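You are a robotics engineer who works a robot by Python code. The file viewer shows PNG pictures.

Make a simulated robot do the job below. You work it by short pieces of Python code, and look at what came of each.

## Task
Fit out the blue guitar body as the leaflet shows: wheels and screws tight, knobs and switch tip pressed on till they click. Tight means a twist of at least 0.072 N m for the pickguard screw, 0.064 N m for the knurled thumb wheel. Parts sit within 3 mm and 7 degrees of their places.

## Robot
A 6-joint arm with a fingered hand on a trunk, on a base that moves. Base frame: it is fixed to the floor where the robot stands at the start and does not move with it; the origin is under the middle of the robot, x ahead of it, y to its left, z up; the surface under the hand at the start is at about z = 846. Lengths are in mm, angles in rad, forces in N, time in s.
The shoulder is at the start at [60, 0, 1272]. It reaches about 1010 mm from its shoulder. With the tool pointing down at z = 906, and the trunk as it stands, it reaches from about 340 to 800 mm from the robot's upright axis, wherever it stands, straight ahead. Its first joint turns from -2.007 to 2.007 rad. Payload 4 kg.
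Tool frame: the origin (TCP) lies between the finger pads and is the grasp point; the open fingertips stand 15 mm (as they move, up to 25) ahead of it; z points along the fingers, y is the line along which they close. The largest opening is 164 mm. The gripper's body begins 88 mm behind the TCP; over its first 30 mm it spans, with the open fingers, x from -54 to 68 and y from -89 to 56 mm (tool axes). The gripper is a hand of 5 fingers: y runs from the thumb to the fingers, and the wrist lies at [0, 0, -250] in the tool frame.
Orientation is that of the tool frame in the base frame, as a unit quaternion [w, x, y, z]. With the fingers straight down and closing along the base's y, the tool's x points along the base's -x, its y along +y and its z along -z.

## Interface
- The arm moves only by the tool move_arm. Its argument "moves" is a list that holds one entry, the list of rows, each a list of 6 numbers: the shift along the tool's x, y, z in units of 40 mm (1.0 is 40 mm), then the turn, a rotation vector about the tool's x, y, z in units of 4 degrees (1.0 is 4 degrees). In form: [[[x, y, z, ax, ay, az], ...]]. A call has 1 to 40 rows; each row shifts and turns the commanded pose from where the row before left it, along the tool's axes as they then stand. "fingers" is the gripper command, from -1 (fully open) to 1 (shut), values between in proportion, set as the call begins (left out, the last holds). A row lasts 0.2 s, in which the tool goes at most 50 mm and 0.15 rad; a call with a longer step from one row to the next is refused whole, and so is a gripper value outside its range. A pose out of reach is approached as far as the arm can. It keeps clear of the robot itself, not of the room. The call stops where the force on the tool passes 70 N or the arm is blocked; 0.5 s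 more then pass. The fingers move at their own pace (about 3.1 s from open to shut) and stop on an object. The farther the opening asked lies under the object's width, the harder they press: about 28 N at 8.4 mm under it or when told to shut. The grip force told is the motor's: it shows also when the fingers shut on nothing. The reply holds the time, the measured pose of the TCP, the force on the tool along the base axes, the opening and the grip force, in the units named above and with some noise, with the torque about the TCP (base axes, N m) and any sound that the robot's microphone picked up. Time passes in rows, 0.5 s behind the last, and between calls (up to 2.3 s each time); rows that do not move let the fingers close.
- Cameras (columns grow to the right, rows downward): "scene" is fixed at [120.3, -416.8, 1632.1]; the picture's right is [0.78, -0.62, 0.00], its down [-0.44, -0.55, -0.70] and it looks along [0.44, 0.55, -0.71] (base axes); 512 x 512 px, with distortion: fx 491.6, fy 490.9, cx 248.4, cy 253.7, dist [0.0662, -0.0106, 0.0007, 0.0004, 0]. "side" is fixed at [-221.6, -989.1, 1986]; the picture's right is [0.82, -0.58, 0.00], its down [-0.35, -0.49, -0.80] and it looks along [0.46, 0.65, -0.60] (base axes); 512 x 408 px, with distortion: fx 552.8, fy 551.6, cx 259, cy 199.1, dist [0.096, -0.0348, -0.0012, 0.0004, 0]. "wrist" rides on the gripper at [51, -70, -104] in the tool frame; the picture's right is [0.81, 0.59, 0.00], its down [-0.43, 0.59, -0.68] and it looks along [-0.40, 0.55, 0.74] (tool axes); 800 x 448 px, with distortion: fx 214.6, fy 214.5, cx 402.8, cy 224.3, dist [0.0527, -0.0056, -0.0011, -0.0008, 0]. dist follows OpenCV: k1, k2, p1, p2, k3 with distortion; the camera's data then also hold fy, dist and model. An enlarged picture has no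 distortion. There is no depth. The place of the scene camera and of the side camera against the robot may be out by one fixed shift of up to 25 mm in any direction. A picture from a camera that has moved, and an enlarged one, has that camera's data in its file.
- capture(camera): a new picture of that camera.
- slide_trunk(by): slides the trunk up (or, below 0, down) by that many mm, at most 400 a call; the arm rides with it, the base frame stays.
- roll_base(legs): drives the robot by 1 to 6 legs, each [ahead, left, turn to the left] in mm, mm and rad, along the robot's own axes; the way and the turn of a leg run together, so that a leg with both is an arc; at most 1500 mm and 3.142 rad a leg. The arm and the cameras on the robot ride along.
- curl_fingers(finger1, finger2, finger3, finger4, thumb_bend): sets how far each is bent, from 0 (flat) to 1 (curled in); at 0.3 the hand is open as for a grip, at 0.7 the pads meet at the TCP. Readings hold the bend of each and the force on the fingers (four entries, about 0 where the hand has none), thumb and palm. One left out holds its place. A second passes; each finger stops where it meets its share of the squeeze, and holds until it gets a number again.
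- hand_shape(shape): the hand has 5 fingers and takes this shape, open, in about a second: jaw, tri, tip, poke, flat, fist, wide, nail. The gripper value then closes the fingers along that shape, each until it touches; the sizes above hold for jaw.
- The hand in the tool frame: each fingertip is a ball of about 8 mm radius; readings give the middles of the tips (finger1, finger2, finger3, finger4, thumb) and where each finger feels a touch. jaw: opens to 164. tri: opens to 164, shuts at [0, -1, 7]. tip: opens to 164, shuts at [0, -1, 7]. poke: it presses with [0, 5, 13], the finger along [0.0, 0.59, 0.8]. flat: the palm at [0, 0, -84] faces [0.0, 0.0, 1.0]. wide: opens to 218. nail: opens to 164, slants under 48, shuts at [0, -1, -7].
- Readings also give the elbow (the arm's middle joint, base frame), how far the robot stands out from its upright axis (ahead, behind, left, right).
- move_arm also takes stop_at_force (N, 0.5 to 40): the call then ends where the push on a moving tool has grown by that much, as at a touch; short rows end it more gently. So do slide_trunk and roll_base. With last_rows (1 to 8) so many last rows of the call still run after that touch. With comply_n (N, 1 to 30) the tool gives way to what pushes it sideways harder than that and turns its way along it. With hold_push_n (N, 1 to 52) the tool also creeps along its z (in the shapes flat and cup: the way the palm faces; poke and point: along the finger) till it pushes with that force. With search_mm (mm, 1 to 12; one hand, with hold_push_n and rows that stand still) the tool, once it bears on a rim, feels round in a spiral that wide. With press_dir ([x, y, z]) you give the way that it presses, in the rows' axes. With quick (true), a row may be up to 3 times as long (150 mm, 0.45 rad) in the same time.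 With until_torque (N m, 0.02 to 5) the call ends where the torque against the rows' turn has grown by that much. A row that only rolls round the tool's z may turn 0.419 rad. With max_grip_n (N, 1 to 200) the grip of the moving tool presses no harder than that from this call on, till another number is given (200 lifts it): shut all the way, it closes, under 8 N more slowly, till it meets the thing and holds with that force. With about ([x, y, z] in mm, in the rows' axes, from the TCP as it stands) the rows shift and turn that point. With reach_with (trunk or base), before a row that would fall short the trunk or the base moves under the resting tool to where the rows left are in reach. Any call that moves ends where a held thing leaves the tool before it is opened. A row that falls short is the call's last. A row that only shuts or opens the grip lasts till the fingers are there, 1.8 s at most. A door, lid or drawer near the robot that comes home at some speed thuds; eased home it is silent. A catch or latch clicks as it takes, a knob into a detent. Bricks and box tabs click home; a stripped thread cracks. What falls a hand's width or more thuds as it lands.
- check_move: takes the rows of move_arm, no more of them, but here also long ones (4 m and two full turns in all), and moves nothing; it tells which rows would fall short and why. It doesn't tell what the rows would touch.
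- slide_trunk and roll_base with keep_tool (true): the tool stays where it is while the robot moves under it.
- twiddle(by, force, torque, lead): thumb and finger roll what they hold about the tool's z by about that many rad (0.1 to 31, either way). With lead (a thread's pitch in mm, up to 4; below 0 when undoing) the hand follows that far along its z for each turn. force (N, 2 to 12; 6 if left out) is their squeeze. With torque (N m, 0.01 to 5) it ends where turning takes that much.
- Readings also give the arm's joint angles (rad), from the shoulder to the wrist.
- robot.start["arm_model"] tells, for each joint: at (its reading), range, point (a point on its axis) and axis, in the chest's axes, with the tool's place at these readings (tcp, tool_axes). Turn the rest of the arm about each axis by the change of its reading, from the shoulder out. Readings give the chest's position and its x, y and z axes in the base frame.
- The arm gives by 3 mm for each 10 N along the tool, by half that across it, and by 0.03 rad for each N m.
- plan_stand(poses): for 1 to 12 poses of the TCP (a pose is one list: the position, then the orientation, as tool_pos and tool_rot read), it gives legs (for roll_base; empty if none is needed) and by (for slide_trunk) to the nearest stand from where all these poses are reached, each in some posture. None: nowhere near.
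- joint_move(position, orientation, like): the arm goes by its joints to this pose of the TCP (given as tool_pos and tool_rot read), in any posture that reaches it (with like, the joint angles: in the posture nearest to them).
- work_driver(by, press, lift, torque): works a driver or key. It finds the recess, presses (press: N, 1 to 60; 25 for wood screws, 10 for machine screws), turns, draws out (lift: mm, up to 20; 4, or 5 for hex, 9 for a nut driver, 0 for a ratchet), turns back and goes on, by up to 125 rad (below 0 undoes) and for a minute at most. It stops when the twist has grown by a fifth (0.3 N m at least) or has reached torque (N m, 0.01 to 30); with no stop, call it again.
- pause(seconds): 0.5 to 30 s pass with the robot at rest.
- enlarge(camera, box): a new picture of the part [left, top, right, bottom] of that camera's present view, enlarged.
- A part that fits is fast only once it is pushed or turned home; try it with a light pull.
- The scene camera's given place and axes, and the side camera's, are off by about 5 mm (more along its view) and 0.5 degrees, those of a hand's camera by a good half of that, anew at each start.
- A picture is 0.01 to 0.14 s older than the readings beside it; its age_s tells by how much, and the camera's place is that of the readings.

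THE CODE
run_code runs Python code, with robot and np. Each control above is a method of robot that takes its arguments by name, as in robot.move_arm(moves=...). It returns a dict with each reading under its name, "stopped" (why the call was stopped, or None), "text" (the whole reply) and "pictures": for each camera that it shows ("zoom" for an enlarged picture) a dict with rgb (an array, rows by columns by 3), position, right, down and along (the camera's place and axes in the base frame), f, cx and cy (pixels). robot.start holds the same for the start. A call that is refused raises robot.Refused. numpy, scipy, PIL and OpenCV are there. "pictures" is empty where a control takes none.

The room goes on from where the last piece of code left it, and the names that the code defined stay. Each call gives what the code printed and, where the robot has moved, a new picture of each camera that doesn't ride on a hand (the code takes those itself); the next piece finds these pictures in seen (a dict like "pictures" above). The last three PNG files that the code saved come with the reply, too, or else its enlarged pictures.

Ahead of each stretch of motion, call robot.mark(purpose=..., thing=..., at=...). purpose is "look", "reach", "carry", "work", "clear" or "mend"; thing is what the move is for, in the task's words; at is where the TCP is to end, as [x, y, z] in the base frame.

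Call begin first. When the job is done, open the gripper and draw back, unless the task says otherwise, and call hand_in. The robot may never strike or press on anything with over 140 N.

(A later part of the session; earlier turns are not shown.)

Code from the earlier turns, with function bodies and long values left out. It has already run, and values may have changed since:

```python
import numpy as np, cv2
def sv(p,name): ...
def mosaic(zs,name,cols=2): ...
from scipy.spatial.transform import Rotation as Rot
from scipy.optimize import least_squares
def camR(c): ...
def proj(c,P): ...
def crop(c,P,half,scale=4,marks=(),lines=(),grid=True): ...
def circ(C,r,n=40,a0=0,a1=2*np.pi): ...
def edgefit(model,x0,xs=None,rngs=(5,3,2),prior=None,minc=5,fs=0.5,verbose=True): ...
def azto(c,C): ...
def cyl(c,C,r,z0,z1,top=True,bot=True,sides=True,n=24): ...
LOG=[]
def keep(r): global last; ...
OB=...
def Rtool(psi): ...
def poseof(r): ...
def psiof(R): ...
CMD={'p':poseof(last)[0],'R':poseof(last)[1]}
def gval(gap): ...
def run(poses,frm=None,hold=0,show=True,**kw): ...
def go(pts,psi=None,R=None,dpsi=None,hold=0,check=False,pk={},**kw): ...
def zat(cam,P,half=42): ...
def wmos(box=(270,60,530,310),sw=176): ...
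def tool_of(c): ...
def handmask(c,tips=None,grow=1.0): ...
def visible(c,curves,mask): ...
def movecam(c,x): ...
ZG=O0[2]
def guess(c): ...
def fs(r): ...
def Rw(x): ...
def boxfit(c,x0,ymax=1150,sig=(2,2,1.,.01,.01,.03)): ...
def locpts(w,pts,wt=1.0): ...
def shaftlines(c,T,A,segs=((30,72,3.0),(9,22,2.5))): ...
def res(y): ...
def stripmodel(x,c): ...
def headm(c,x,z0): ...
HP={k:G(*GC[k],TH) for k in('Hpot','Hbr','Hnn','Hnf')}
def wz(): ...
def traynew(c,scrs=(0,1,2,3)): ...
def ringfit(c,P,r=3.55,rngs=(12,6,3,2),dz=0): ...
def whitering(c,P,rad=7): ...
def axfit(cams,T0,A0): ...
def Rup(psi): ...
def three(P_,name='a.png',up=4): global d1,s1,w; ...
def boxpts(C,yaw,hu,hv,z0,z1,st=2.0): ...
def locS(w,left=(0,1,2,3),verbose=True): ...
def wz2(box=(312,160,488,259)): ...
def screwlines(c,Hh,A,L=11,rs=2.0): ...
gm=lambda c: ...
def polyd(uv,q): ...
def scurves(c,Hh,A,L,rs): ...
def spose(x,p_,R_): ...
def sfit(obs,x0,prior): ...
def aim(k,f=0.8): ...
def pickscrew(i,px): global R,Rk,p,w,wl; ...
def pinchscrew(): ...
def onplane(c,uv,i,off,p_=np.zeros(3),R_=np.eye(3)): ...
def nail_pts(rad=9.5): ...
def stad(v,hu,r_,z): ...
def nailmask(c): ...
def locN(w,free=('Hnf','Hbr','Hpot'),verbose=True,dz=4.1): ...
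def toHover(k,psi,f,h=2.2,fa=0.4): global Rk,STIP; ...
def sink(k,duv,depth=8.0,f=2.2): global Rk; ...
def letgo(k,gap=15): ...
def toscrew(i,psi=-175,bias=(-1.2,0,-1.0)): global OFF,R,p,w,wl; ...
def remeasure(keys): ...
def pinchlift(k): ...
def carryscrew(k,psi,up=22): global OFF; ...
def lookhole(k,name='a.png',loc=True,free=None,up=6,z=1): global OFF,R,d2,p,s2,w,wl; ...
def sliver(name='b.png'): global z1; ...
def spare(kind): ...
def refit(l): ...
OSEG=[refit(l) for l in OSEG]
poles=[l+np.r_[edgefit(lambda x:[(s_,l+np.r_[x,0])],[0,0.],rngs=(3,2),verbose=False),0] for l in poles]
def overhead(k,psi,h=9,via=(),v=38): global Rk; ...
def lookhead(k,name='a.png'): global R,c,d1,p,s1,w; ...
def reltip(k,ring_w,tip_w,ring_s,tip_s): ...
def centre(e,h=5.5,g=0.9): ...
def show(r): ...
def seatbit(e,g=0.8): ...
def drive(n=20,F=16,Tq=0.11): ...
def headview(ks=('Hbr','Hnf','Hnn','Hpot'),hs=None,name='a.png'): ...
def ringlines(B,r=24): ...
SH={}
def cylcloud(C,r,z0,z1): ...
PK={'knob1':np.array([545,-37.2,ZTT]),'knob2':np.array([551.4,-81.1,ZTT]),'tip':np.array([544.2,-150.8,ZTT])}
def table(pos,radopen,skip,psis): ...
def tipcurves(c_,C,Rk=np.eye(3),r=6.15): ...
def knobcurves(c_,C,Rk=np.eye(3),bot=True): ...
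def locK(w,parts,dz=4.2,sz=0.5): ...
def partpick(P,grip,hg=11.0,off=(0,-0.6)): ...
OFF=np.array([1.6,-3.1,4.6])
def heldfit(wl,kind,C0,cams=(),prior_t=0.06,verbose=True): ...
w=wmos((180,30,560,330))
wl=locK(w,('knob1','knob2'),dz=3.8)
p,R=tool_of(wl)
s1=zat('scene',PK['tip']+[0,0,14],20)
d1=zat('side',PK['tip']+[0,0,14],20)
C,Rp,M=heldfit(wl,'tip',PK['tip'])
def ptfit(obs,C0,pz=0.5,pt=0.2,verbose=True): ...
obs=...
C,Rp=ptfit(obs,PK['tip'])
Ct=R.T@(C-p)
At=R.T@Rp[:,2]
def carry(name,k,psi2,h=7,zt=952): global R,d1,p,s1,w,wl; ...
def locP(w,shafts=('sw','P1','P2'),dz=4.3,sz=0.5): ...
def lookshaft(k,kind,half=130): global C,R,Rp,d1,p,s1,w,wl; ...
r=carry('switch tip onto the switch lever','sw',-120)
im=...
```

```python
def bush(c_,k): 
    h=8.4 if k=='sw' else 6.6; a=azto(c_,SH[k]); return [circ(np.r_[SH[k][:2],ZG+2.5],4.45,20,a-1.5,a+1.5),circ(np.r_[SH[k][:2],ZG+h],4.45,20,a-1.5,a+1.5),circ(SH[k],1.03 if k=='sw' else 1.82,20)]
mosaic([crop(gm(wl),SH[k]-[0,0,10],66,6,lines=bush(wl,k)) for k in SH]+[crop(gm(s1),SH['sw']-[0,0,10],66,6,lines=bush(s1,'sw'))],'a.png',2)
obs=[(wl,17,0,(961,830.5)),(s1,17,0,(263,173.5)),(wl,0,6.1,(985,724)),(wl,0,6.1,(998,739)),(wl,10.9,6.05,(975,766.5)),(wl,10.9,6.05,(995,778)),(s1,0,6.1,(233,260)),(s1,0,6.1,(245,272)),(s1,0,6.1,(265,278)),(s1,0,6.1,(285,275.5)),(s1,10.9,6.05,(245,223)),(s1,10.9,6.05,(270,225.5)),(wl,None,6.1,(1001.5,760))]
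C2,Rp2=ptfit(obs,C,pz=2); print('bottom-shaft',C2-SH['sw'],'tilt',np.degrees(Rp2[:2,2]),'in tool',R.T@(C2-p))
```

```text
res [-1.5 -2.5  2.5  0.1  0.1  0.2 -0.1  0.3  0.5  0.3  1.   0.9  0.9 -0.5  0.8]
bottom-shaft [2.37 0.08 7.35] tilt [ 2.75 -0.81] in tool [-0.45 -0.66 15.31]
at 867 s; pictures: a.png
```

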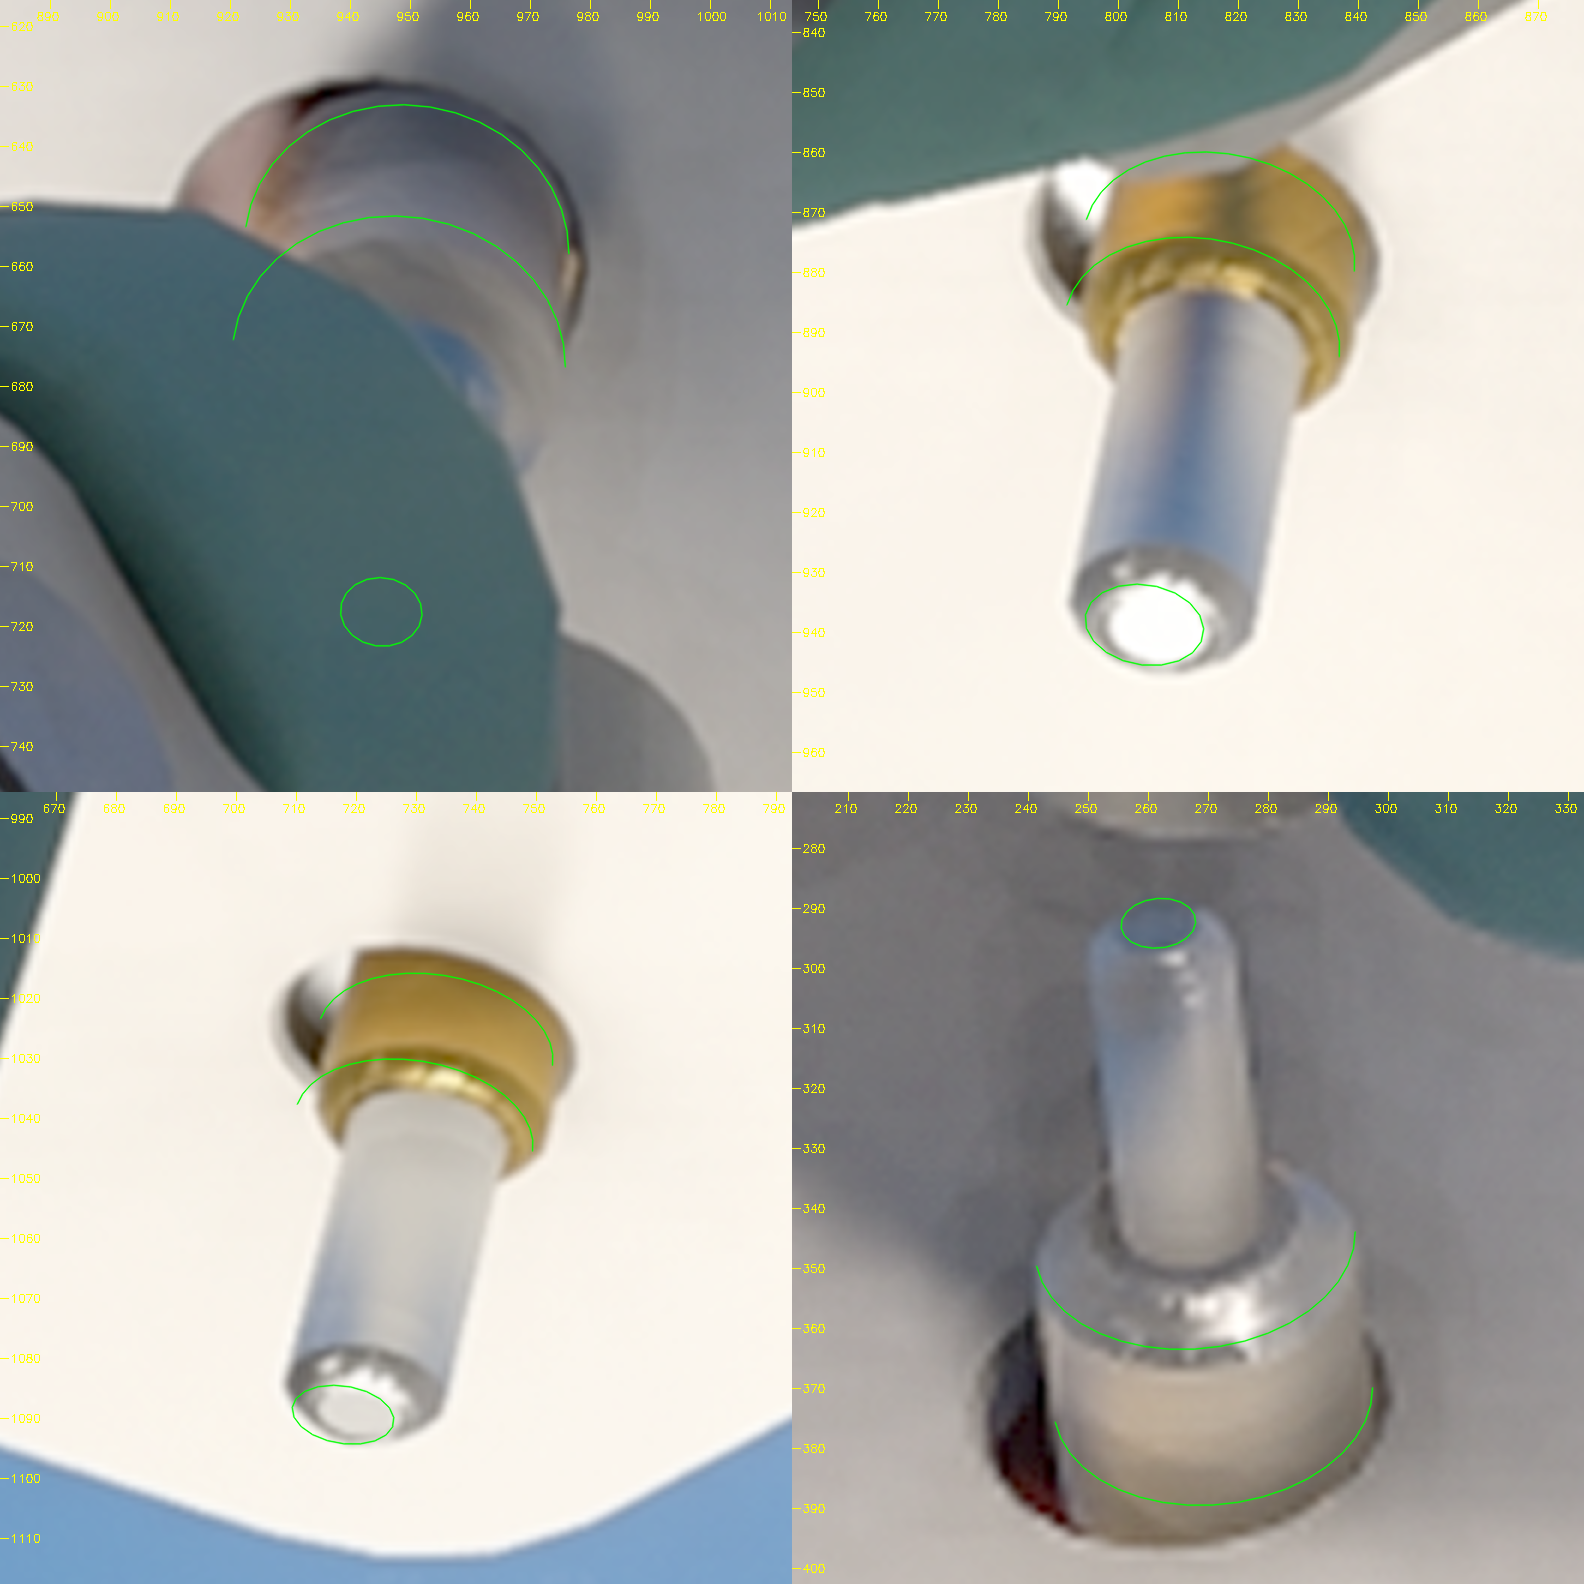

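```python
def alignw(wl,pts,sz=0.7):
    f=lambda x:np.r_[np.concatenate([proj(movecam(wl,np.r_[x,0,0,0]),P)-np.array(px) for P,px in pts]),x[2]/sz*0.7,x[:2]/2]
    s=least_squares(f,np.zeros(3)); print('shift',s.x,'res',np.round(s.fun[:-3],1)); o=movecam(wl,np.r_[s.x,0,0,0]); return o
bsw=np.r_[SH['sw'][:2],ZG+9.7]
wl2=alignw(wl,[(SH['P1'],(807,938.8)),(SH['P2'],(720.5,1088.3)),(bsw,proj(wl,bsw)+[1.8,0])])
obs=[(wl2 if o[0] is wl else o[0],)+o[1:] for o in obs]; p,R=tool_of(wl2)
C2,Rp2=ptfit(obs,C,pz=2); print('bottom-shaft',C2-SH['sw'],'tilt',np.degrees(Rp2[:2,2]),'in tool',R.T@(C2-p), 'OFF',p-poseof(last)[0])
```

```text
shift [-0.46  0.15  0.43] res [-0.3 -0.6 -0.5  0.2  0.6  0.3]
res [-0.6 -2.   1.5  0.2  0.7 -0.   0.3  0.2  0.  -0.1  0.8  0.9  0.4 -0.5  0.1]
bottom-shaft [ 2.2  -0.1   7.51] tilt [ 2.54 -0.48] in tool [-0.59 -0.25 15.57] OFF [ 3.18 -4.1   3.05]
at 867 s; pictures: none, as the robot has not moved
```

```python
Ct=R.T@(C2-p); At=R.T@Rp2[:,2]
def approach(e,h=2.0,g=1.0):
    p0=CMD['p'].copy(); R0=CMD['R']; d=np.r_[-e[:2]*g,h-e[2]]
    return run([(p0+d*[0.6,0.6,0.35],R0),(p0+d*[1,1,0.75],R0),(p0+d,R0)],hold=1)
CMD['p']=p.copy()
r=approach(C2-SH['sw']); lookshaft('sw','tip',half=115)
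```

```text
t 867.7 pos [509.3 259.9 928.2] psi -120.4 z-axis [-0.0, 0.004, -1.0] F [-0.2, 0.3, 0.1] T [0.03, 0.01, -0.06] gap 6.8 grip 6.9 stopped: None
edgefit n 90 med|r| 0.60 inl 0.71
located [513.07 255.8  931.33] psi -120.19 [-0.0005, 0.0046] minus reading [ 3.77 -4.1   3.13] minus cmd [ 0.4   0.91 -0.3 ]
bottom - shaft top [0.41 0.9  1.7 ] tilt [ 2.51 -0.45]
at 868 s; pictures: scene, side, a.png
```

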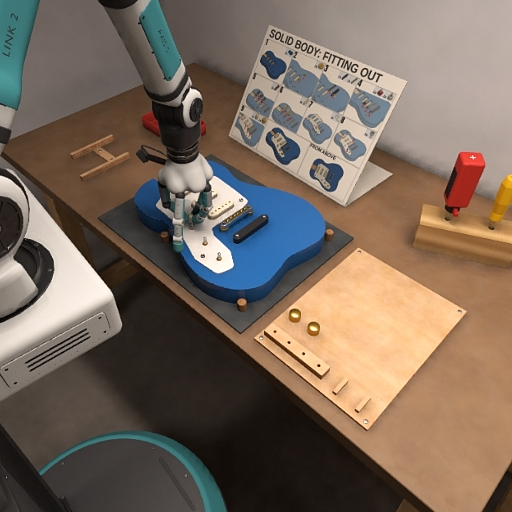

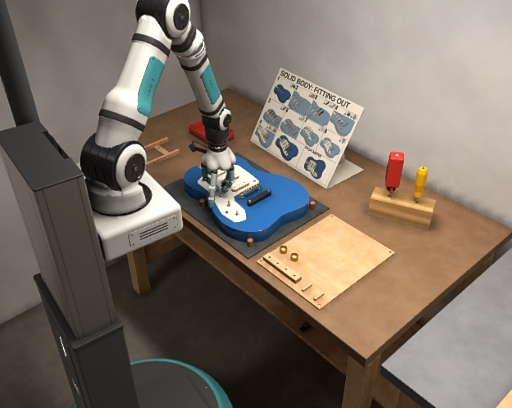

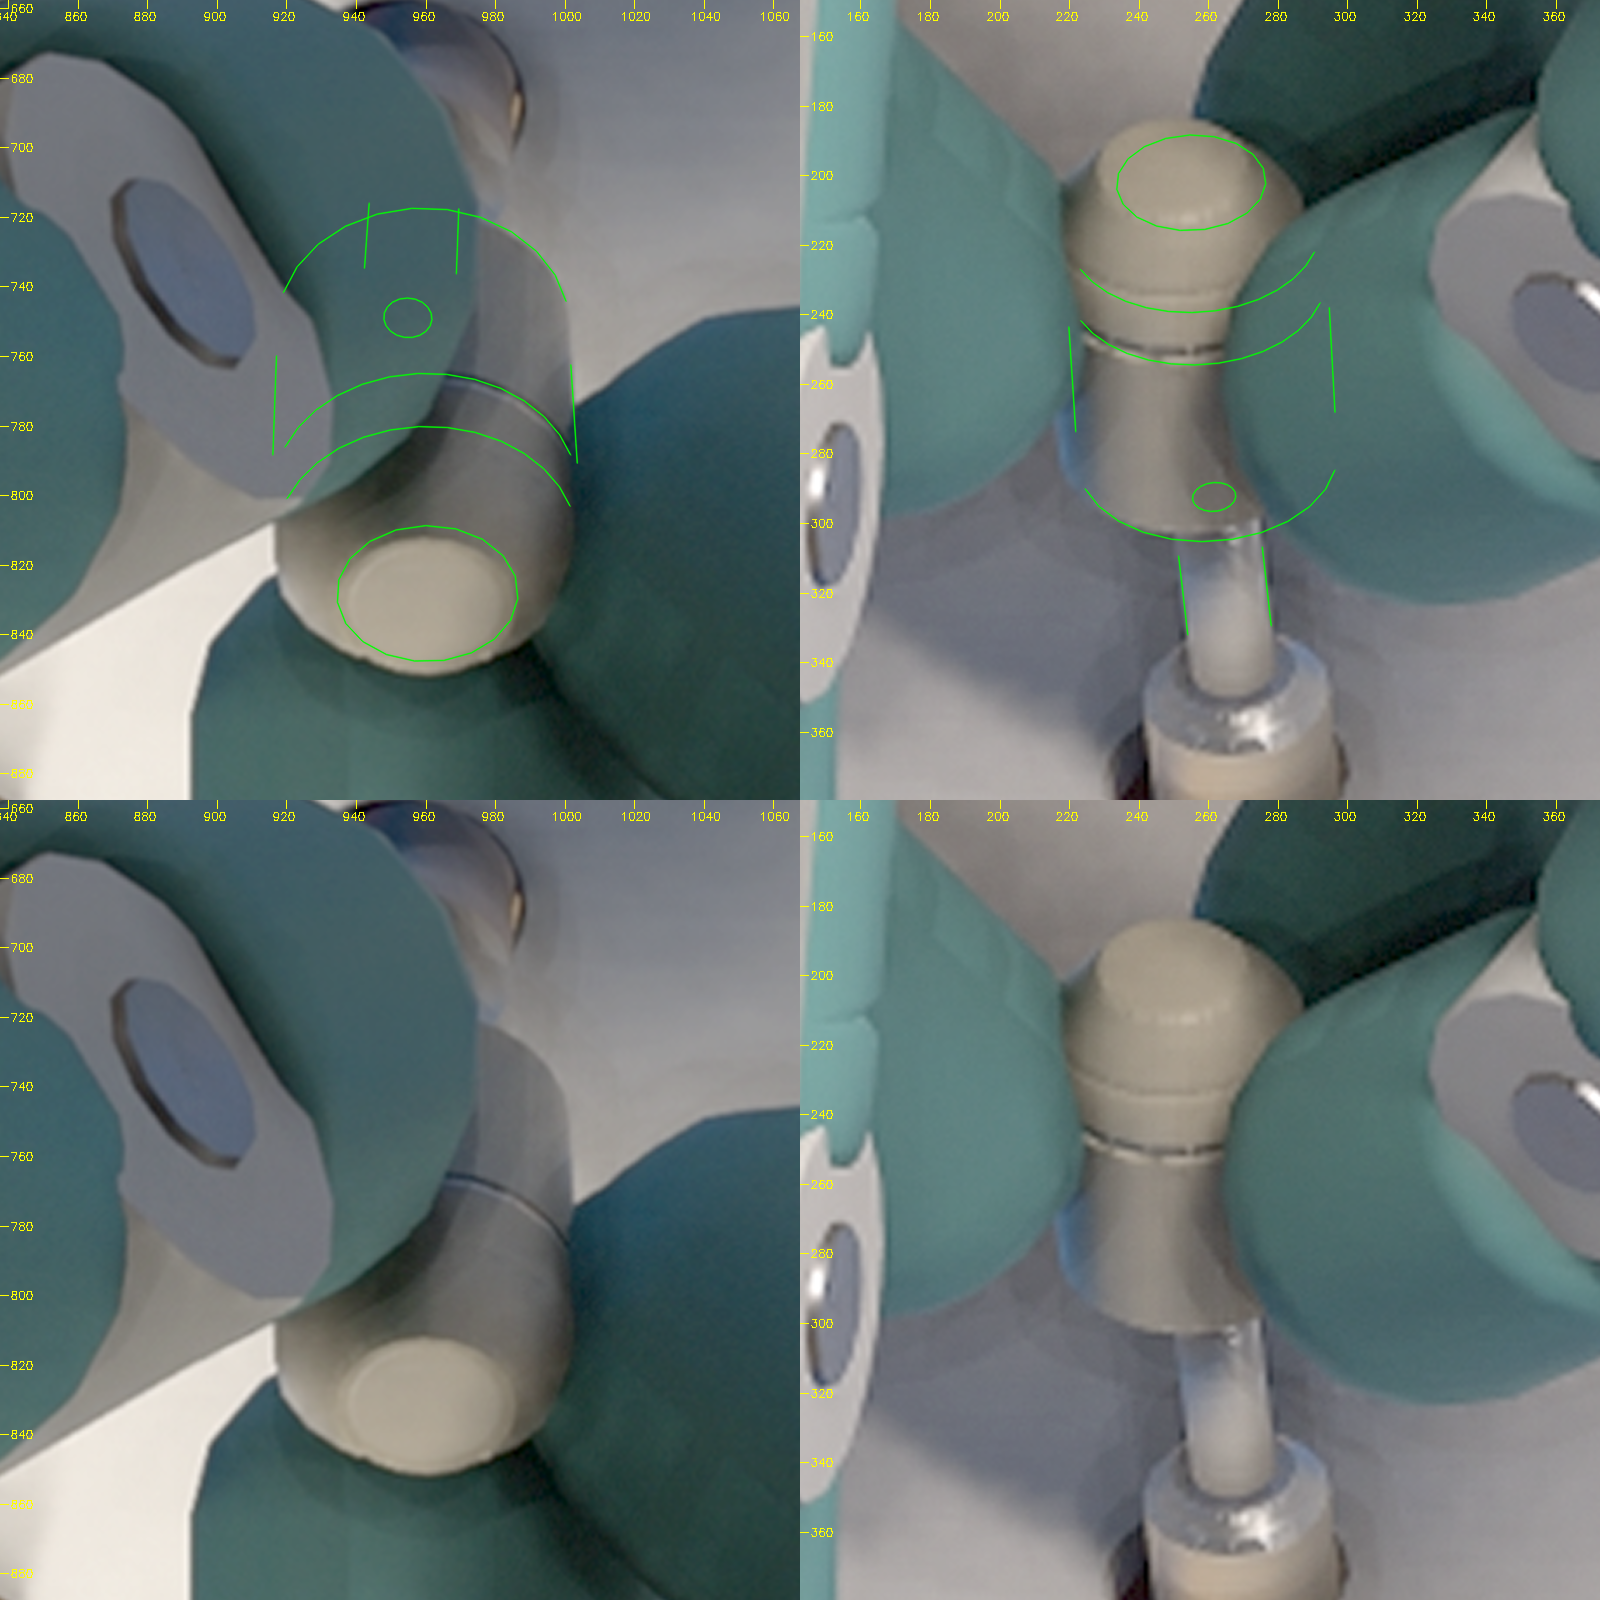

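```python
LB=np.array([-0.46,0.15,0.43])
def slideon(e,depth=12.5,F=3,g=0.9):
    p0=CMD['p'].copy(); R0=CMD['R']; d=np.r_[-e[:2]*g,0]; zs=[0.4*e[2],0.8*e[2]]+list(np.arange(e[2]+0.6,e[2]+depth,1.3))
    r=run([(p0+d*(0.6 if i==0 else 1)-[0,0,z],R0) for i,z in enumerate(zs)],stop_at_force=F); fs(r)
    print([l for l in r['text'].split('\n') if 'sound' in l.lower() or 'click' in l.lower()])
    if r['stopped']: CMD['p']=CMD['p']+OFF; CMD['R']=R0
    return r
OFF=np.array([3.3,-4.0,3.5])
r=slideon(C+LB-SH['sw']); lookshaft('sw','tip',half=115)
```

```text
t 870.8 pos [510.4 257.9 916.8] psi -120.4 z-axis [-0.0, 0.004, -1.0] F [-0.5, 0.0, 2.8] T [0.0, 0.0, -0.01] gap 6.8 grip 7.4 stopped: stopped in row 12: the force on the tool changed by as much as was asked; the commanded pose now lies on the row's line, as far along as the tool got
   bend [0.26, 0.68, 0.68, 0.27, 0.68] forces [0.0, 4.5, 4.6, 0.0, 7.7, 0.0] tips [[90.0, -29.4, 4.8], [6.8, 9.0, 7.7], [-7.2, 10.2, 5.9], [-89.6, -29.2, 6.0], [0.0, -11.7, 6.6]] touch [None, [2.5, 5.2, 6.5], [-3.9, 5.0, 6.1], None, [-0.1, -6.1, 5.7]]
[]
edgefit n 81 med|r| 0.59 inl 0.67
located [513.29 254.06 919.44] psi -120.18 [-0.0005, 0.0051] minus reading [ 2.89 -3.84  2.64] minus cmd [-0.41  0.16 -0.86]
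bottom - shaft top [  0.62  -0.84 -10.2 ] tilt [ 2.51 -0.48]
at 871 s; pictures: scene, side, a.png
```

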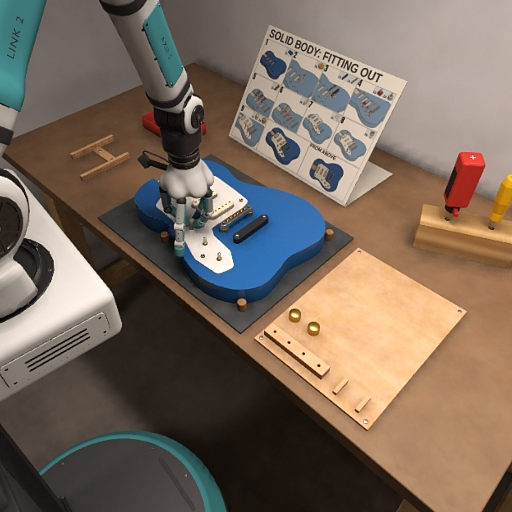

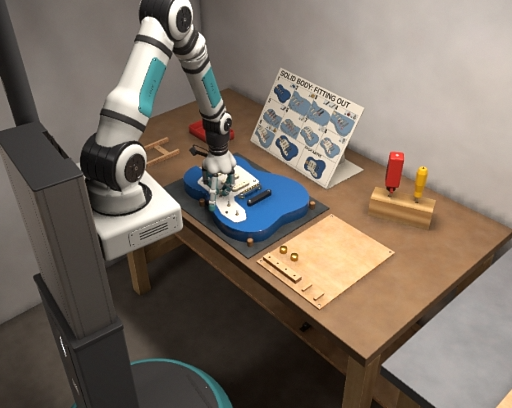

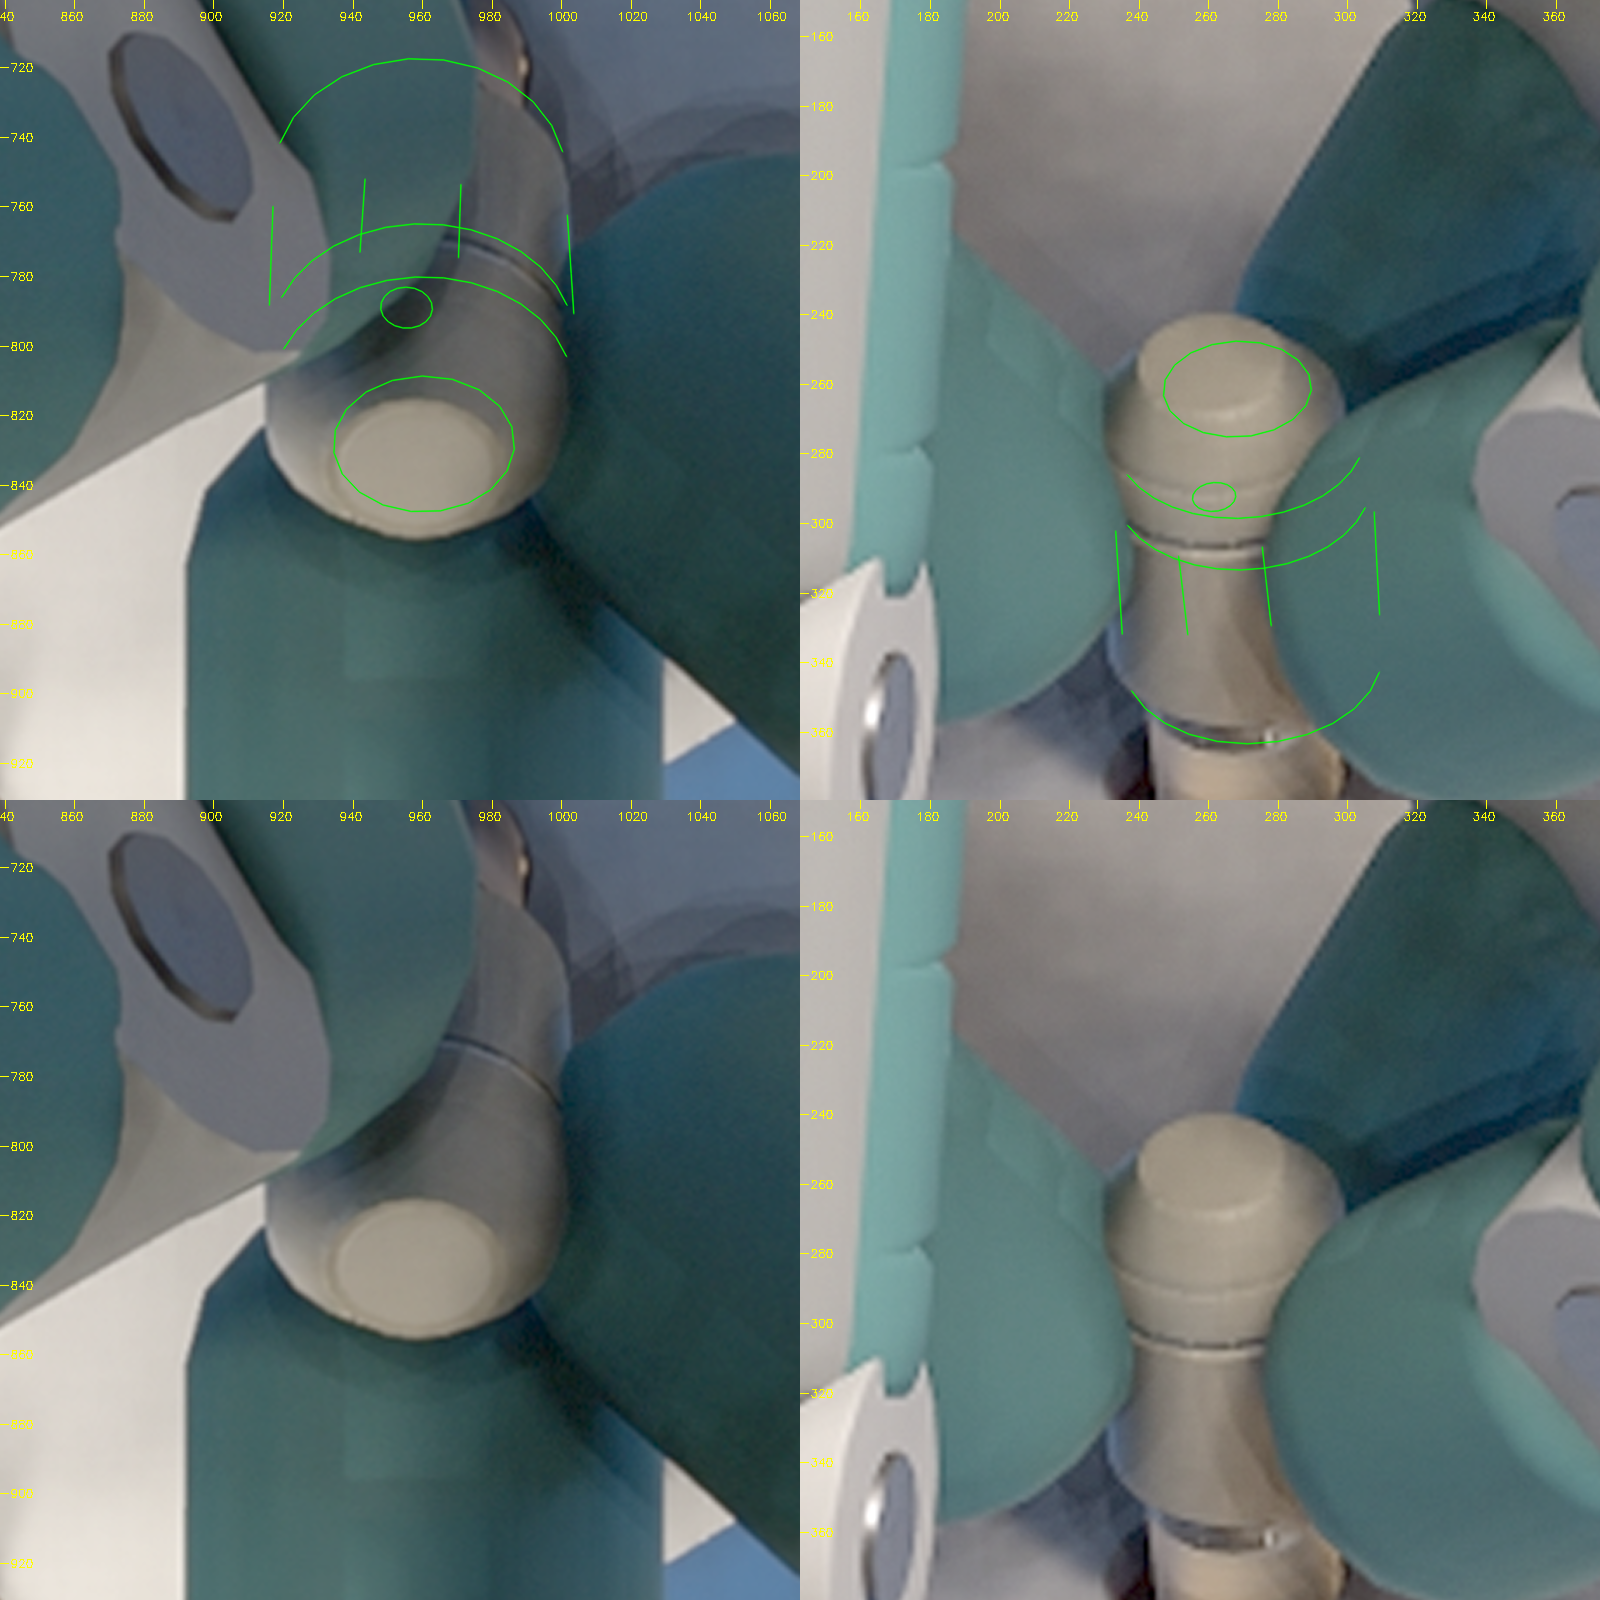

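```python
robot.mark(purpose='work',thing='switch tip',at=(poseof(last)[0]-[0,0,2]).tolist())
def presshome(n=8,step=0.7,F=12,grip=12):
    p0=CMD['p'].copy(); R0=CMD['R']
    r=run([(p0-[0,0,step*(i+1)],R0) for i in range(n)],stop_at_force=F,fingers=1,max_grip_n=grip); fs(r)
    if r['stopped']: CMD['p']=CMD['p']+OFF; CMD['R']=R0
    print([l for l in r['text'].split('\n') if l.split(':')[0] not in ('t','tool_pos','tool_rot','wrist_force','wrist_torque','finger_gap','finger_force','shape','bend','finger forces','fingertips','touch','joint angles','elbow','stands out','chest position','chest axes','robot x, y, heading','trunk travel left (down, up)')])
    return r
sprev=s1
r=presshome(); lookshaft('sw','tip',half=115)
```

```text
t 872.7 pos [509.1 257.6 915. ] psi -120.4 z-axis [-0.0, 0.004, -1.0] F [-1.2, -0.8, 9.7] T [-0.01, -0.03, 0.0] gap 7.4 grip 11.6 stopped: None
   bend [0.27, 0.69, 0.69, 0.27, 0.68] forces [0.1, 7.8, 8.3, 0.0, 13.7, 0.1] tips [[88.6, -28.9, 5.2], [6.2, 9.1, 6.1], [-6.9, 9.4, 6.3], [-89.6, -29.2, 6.0], [0.5, -9.6, 5.5]] touch [None, [3.0, 5.3, 6.3], [-3.7, 5.1, 4.9], None, [-0.4, -6.2, 5.9]]
["joints allow a turn about the tool's z of: [1.92, -4.014]", 'heard: snap']
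edgefit n 81 med|r| 0.69 inl 0.72
located [513.16 254.6  916.04] psi -120.20 [-0.0004, 0.0052] minus reading [ 4.06 -3.    1.04] minus cmd [-0.54  0.7   1.34]
bottom - shaft top [  0.49  -0.29 -13.59] tilt [ 2.51 -0.49]
at 873 s; pictures: scene, side, a.png
```

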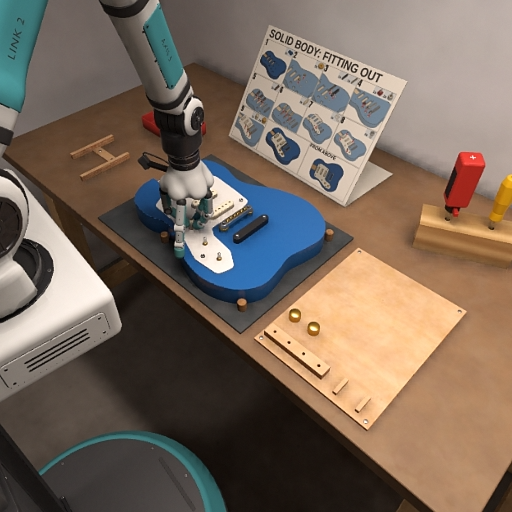

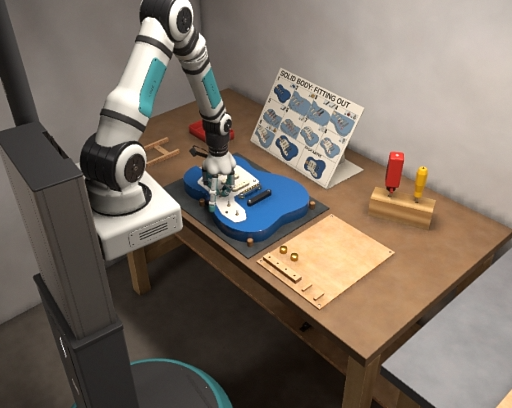

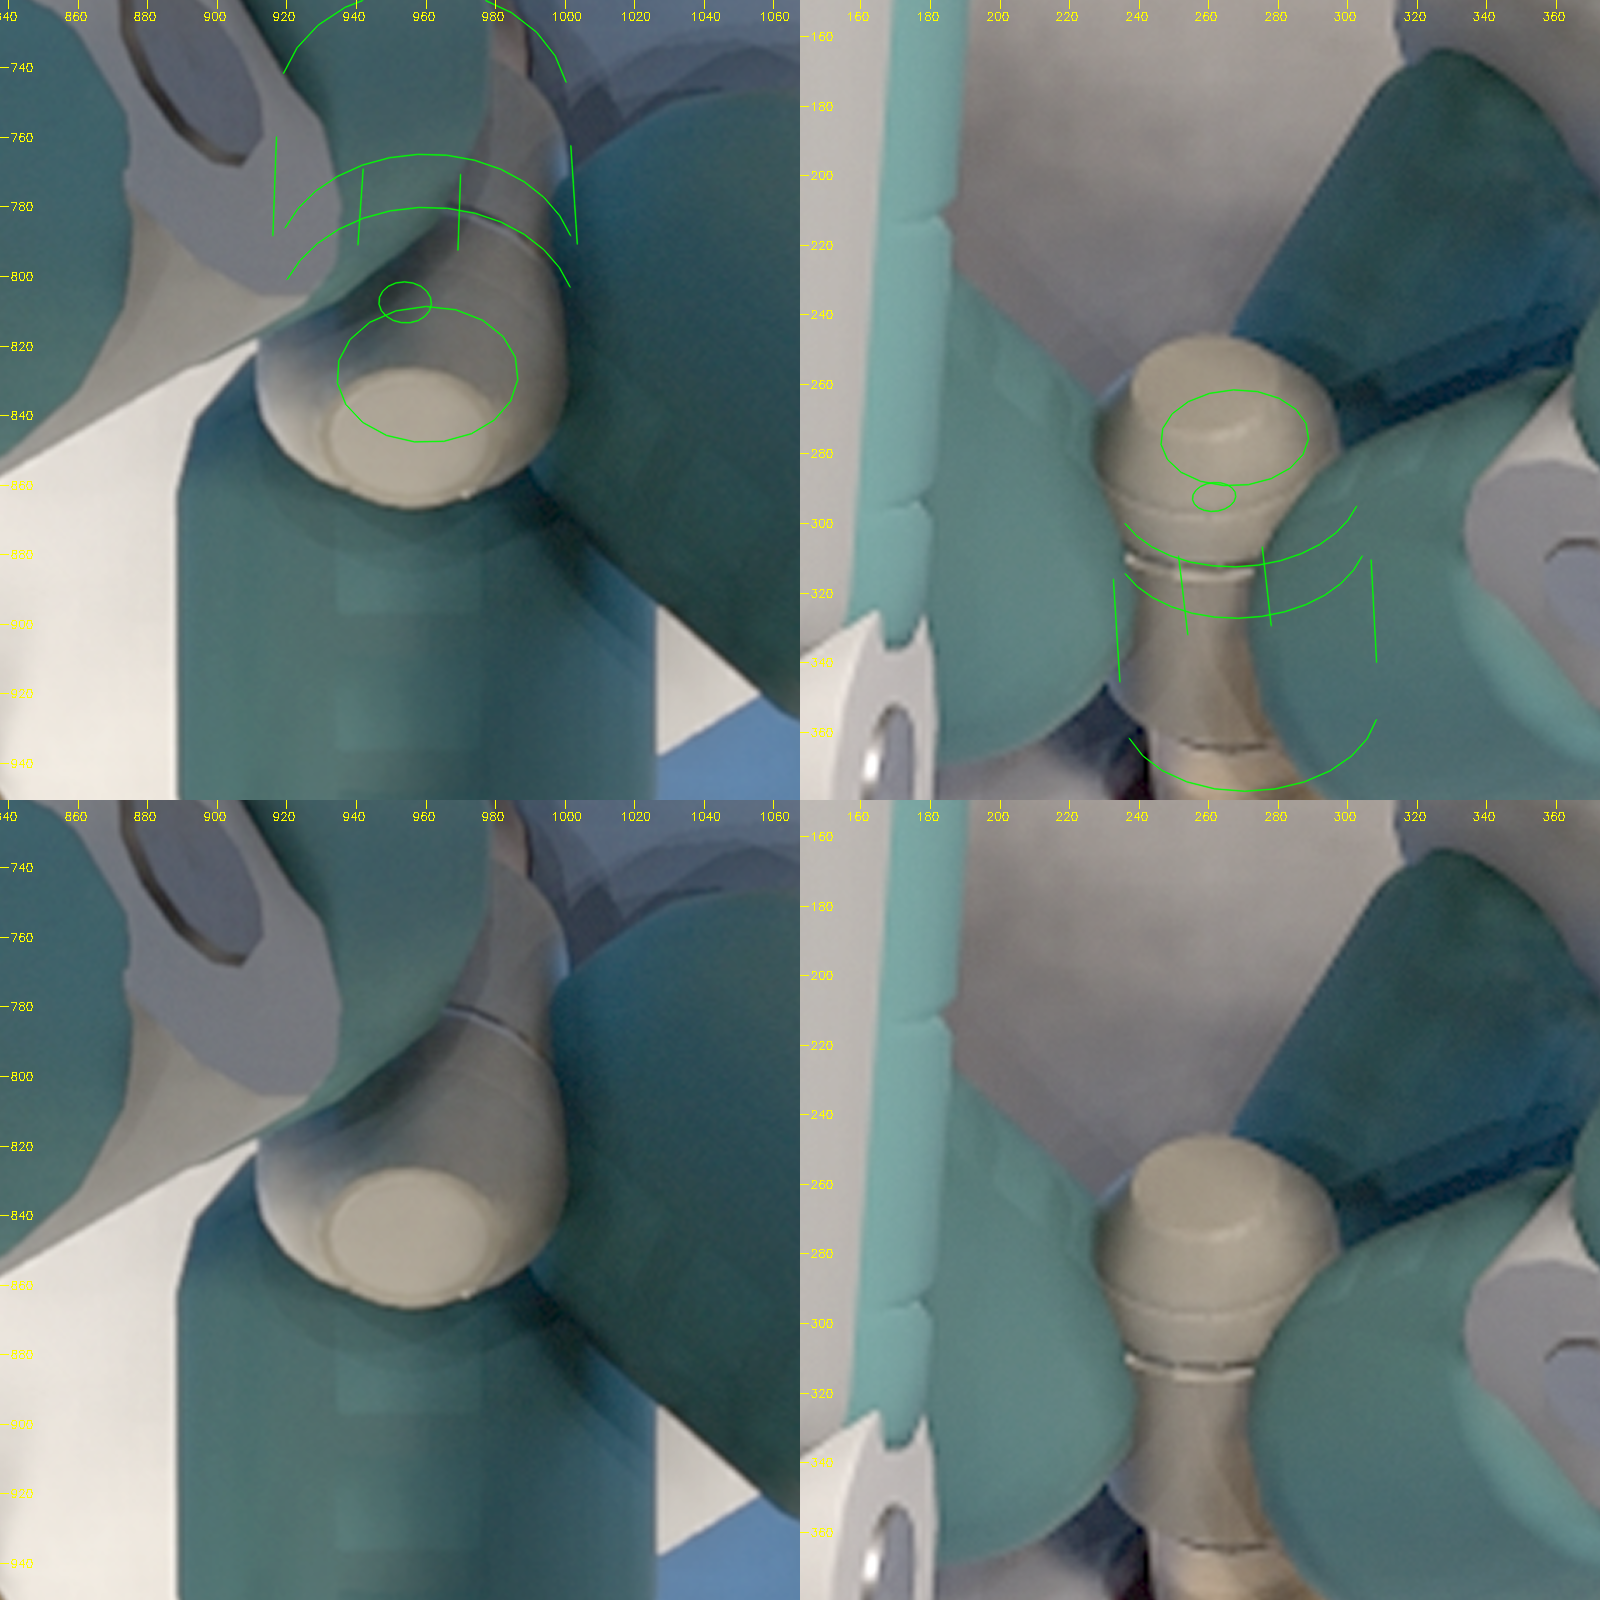

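```python
print([(r_['t'],r_['heard']) for r_ in LOG if 'heard' in r_])
def pulltest(extra=1.3):
    f=last['wrist_force'][2]; d=f*0.3+extra; p0=CMD['p'].copy(); R0=CMD['R']
    r=run([(p0+[0,0,d*a],R0) for a in (0.4,0.75,1)],hold=2); print('mean',r.get('mean force'),r.get('heard')); return r
sprev=s1
r=pulltest(); s1=zat('scene',SH['sw']+[0,0,8],20)
mosaic([crop(gm(z_),SH['sw']+[0,0,-2],90,4) for z_ in (sprev,s1)],'a.png',2)
```

```text
[(872.7, 'snap')]
t 873.8 pos [510.6 258.4 915. ] psi -120.4 z-axis [-0.0, 0.004, -1.0] F [0.0, -1.2, -1.2] T [-0.02, 0.02, 0.01] gap 7.3 grip 11.9 stopped: None
mean [-0.95, -0.01, -0.73] None
at 874 s; pictures: scene, side, a.png
```

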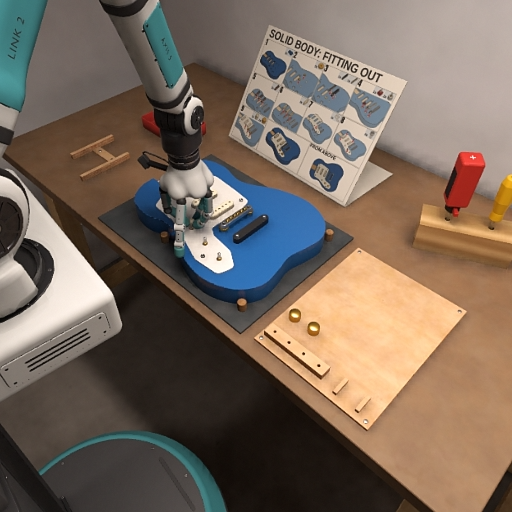

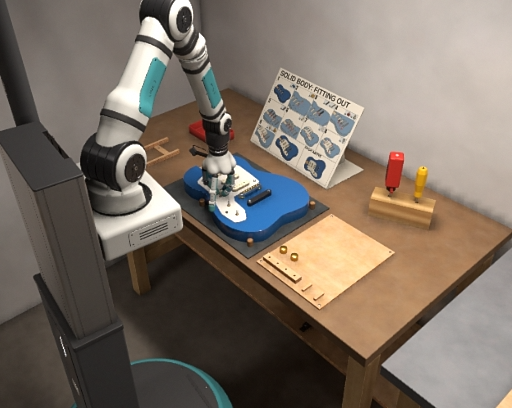

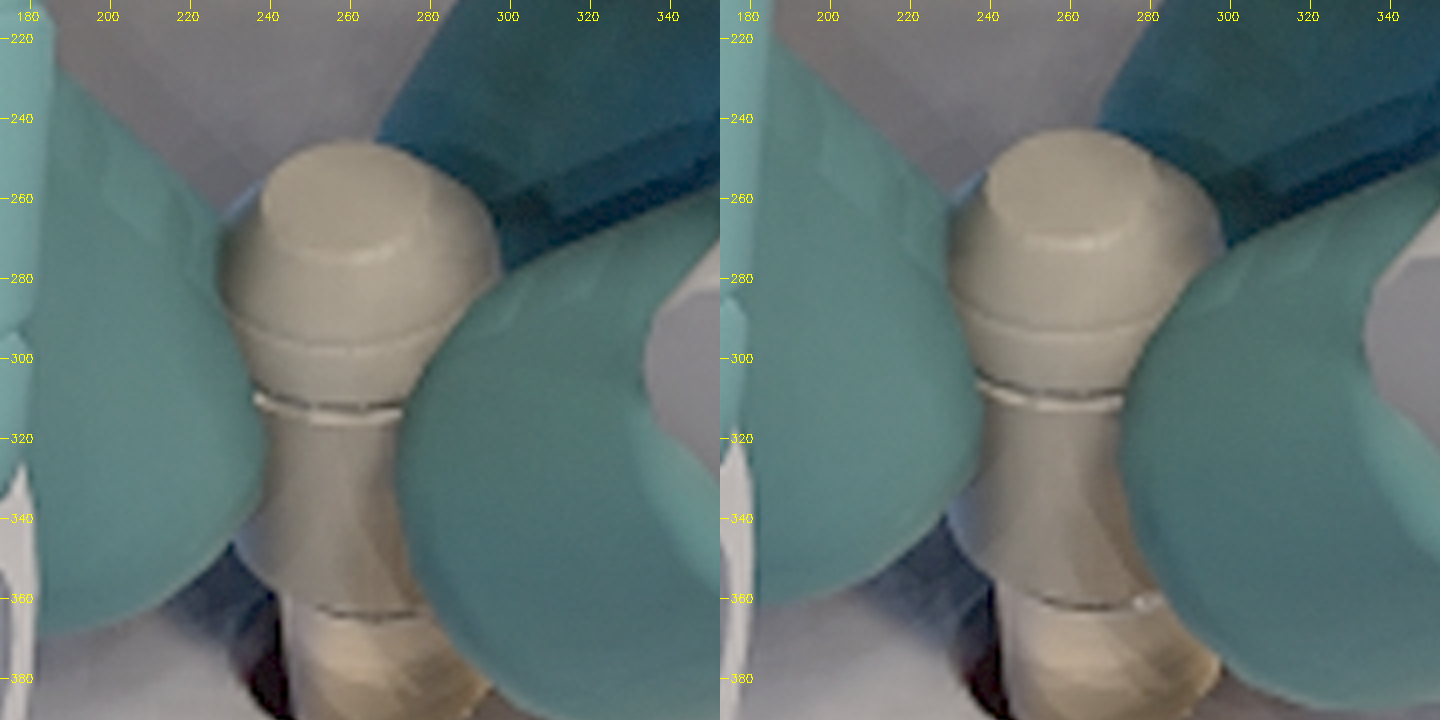

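```python
OB['tipG']=cylcloud(SH['sw'],6.2,ZG+9.5,ZG+26.5); OB.pop('tip')
def leave_and_go(thing,nxt,P,psi,gap,zt=955,hov=20,open1=None):
    q=CMD['p'].copy(); robot.mark(purpose='clear',thing=thing,at=(q-OFF+[0,0,zt-q[2]]).tolist())
    r=run([],hold=1,fingers=gval(open1 or gap),show=False); print('released',r['finger forces'],r['finger_gap'],r.get('heard'))
    pos=P+[0,0,17.5]; robot.mark(purpose='reach',thing=nxt,at=(pos-OFF).tolist())
    r=go([[q[0],q[1],zt],[pos[0],pos[1]+12,zt],pos+[0,0,hov]],psi,hold=1,fingers=gval(gap),pk=dict(blend=42,turn=(0.12,0.85),v=38,acc=8)); fs(r); print(r.get('heard')); return r
r=leave_and_go('switch tip','gold knob',PK['knob2'],-131,35,hov=21,open1=30)
OFF=np.array([1.4,-2.6,3.9])
w=wmos((180,30,560,330)); wl=locK(w,('knob1','knob2'),dz=4.0); p,R=tool_of(wl)
im=crop(gm(wl),(wl['rgb'].shape[1]/2,wl['rgb'].shape[0]/2),(wl['rgb'].shape[1]//2,wl['rgb'].shape[0]//2),0.8,lines=wl['V']); sv(im,'a.png')
s1=zat('scene',SH['sw']+[0,0,0],14); d1=zat('side',SH['sw']+[0,0,0],14); Cs=np.r_[SH['sw'][:2],ZG+9.5]
mosaic([crop(gm(s1),SH['sw']+[0,0,-3],100,3,lines=tipcurves(s1,Cs)),crop(gm(s1),SH['sw']+[0,0,-3],100,3),crop(gm(d1),SH['sw']+[0,0,-3],75,4)],'b.png',3)
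```

```text
released [0.0, 0.0, 0.1, 0.0, 0.0, 0.0] 30.2 None
t 879.9 pos [546.5 -76.9 885.5] psi -131.2 z-axis [0.002, 0.001, -1.0] F [0.4, 0.5, -0.1] T [0.0, 0.02, -0.01] gap 34.4 grip 0.0 stopped: None
   bend [0.0, 0.62, 0.62, 0.0, 0.62] forces [0.1, 0.1, 0.0, 0.0, 0.0, 0.0] tips [[111.6, -36.5, -11.3], [14.8, 19.7, 5.7], [-15.0, 20.1, 6.1], [-111.9, -36.8, -10.7], [-0.6, -24.5, 7.2]] touch None
None
edgefit n 183 med|r| 0.53 inl 0.79
located [548.2  -80.31 889.38] psi -131.17 [0.002, 0.0013] minus reading [ 1.7  -3.41  3.88] minus cmd [-3.2   0.79 -0.32]
at 880 s; pictures: scene, side, a.png, b.png
```

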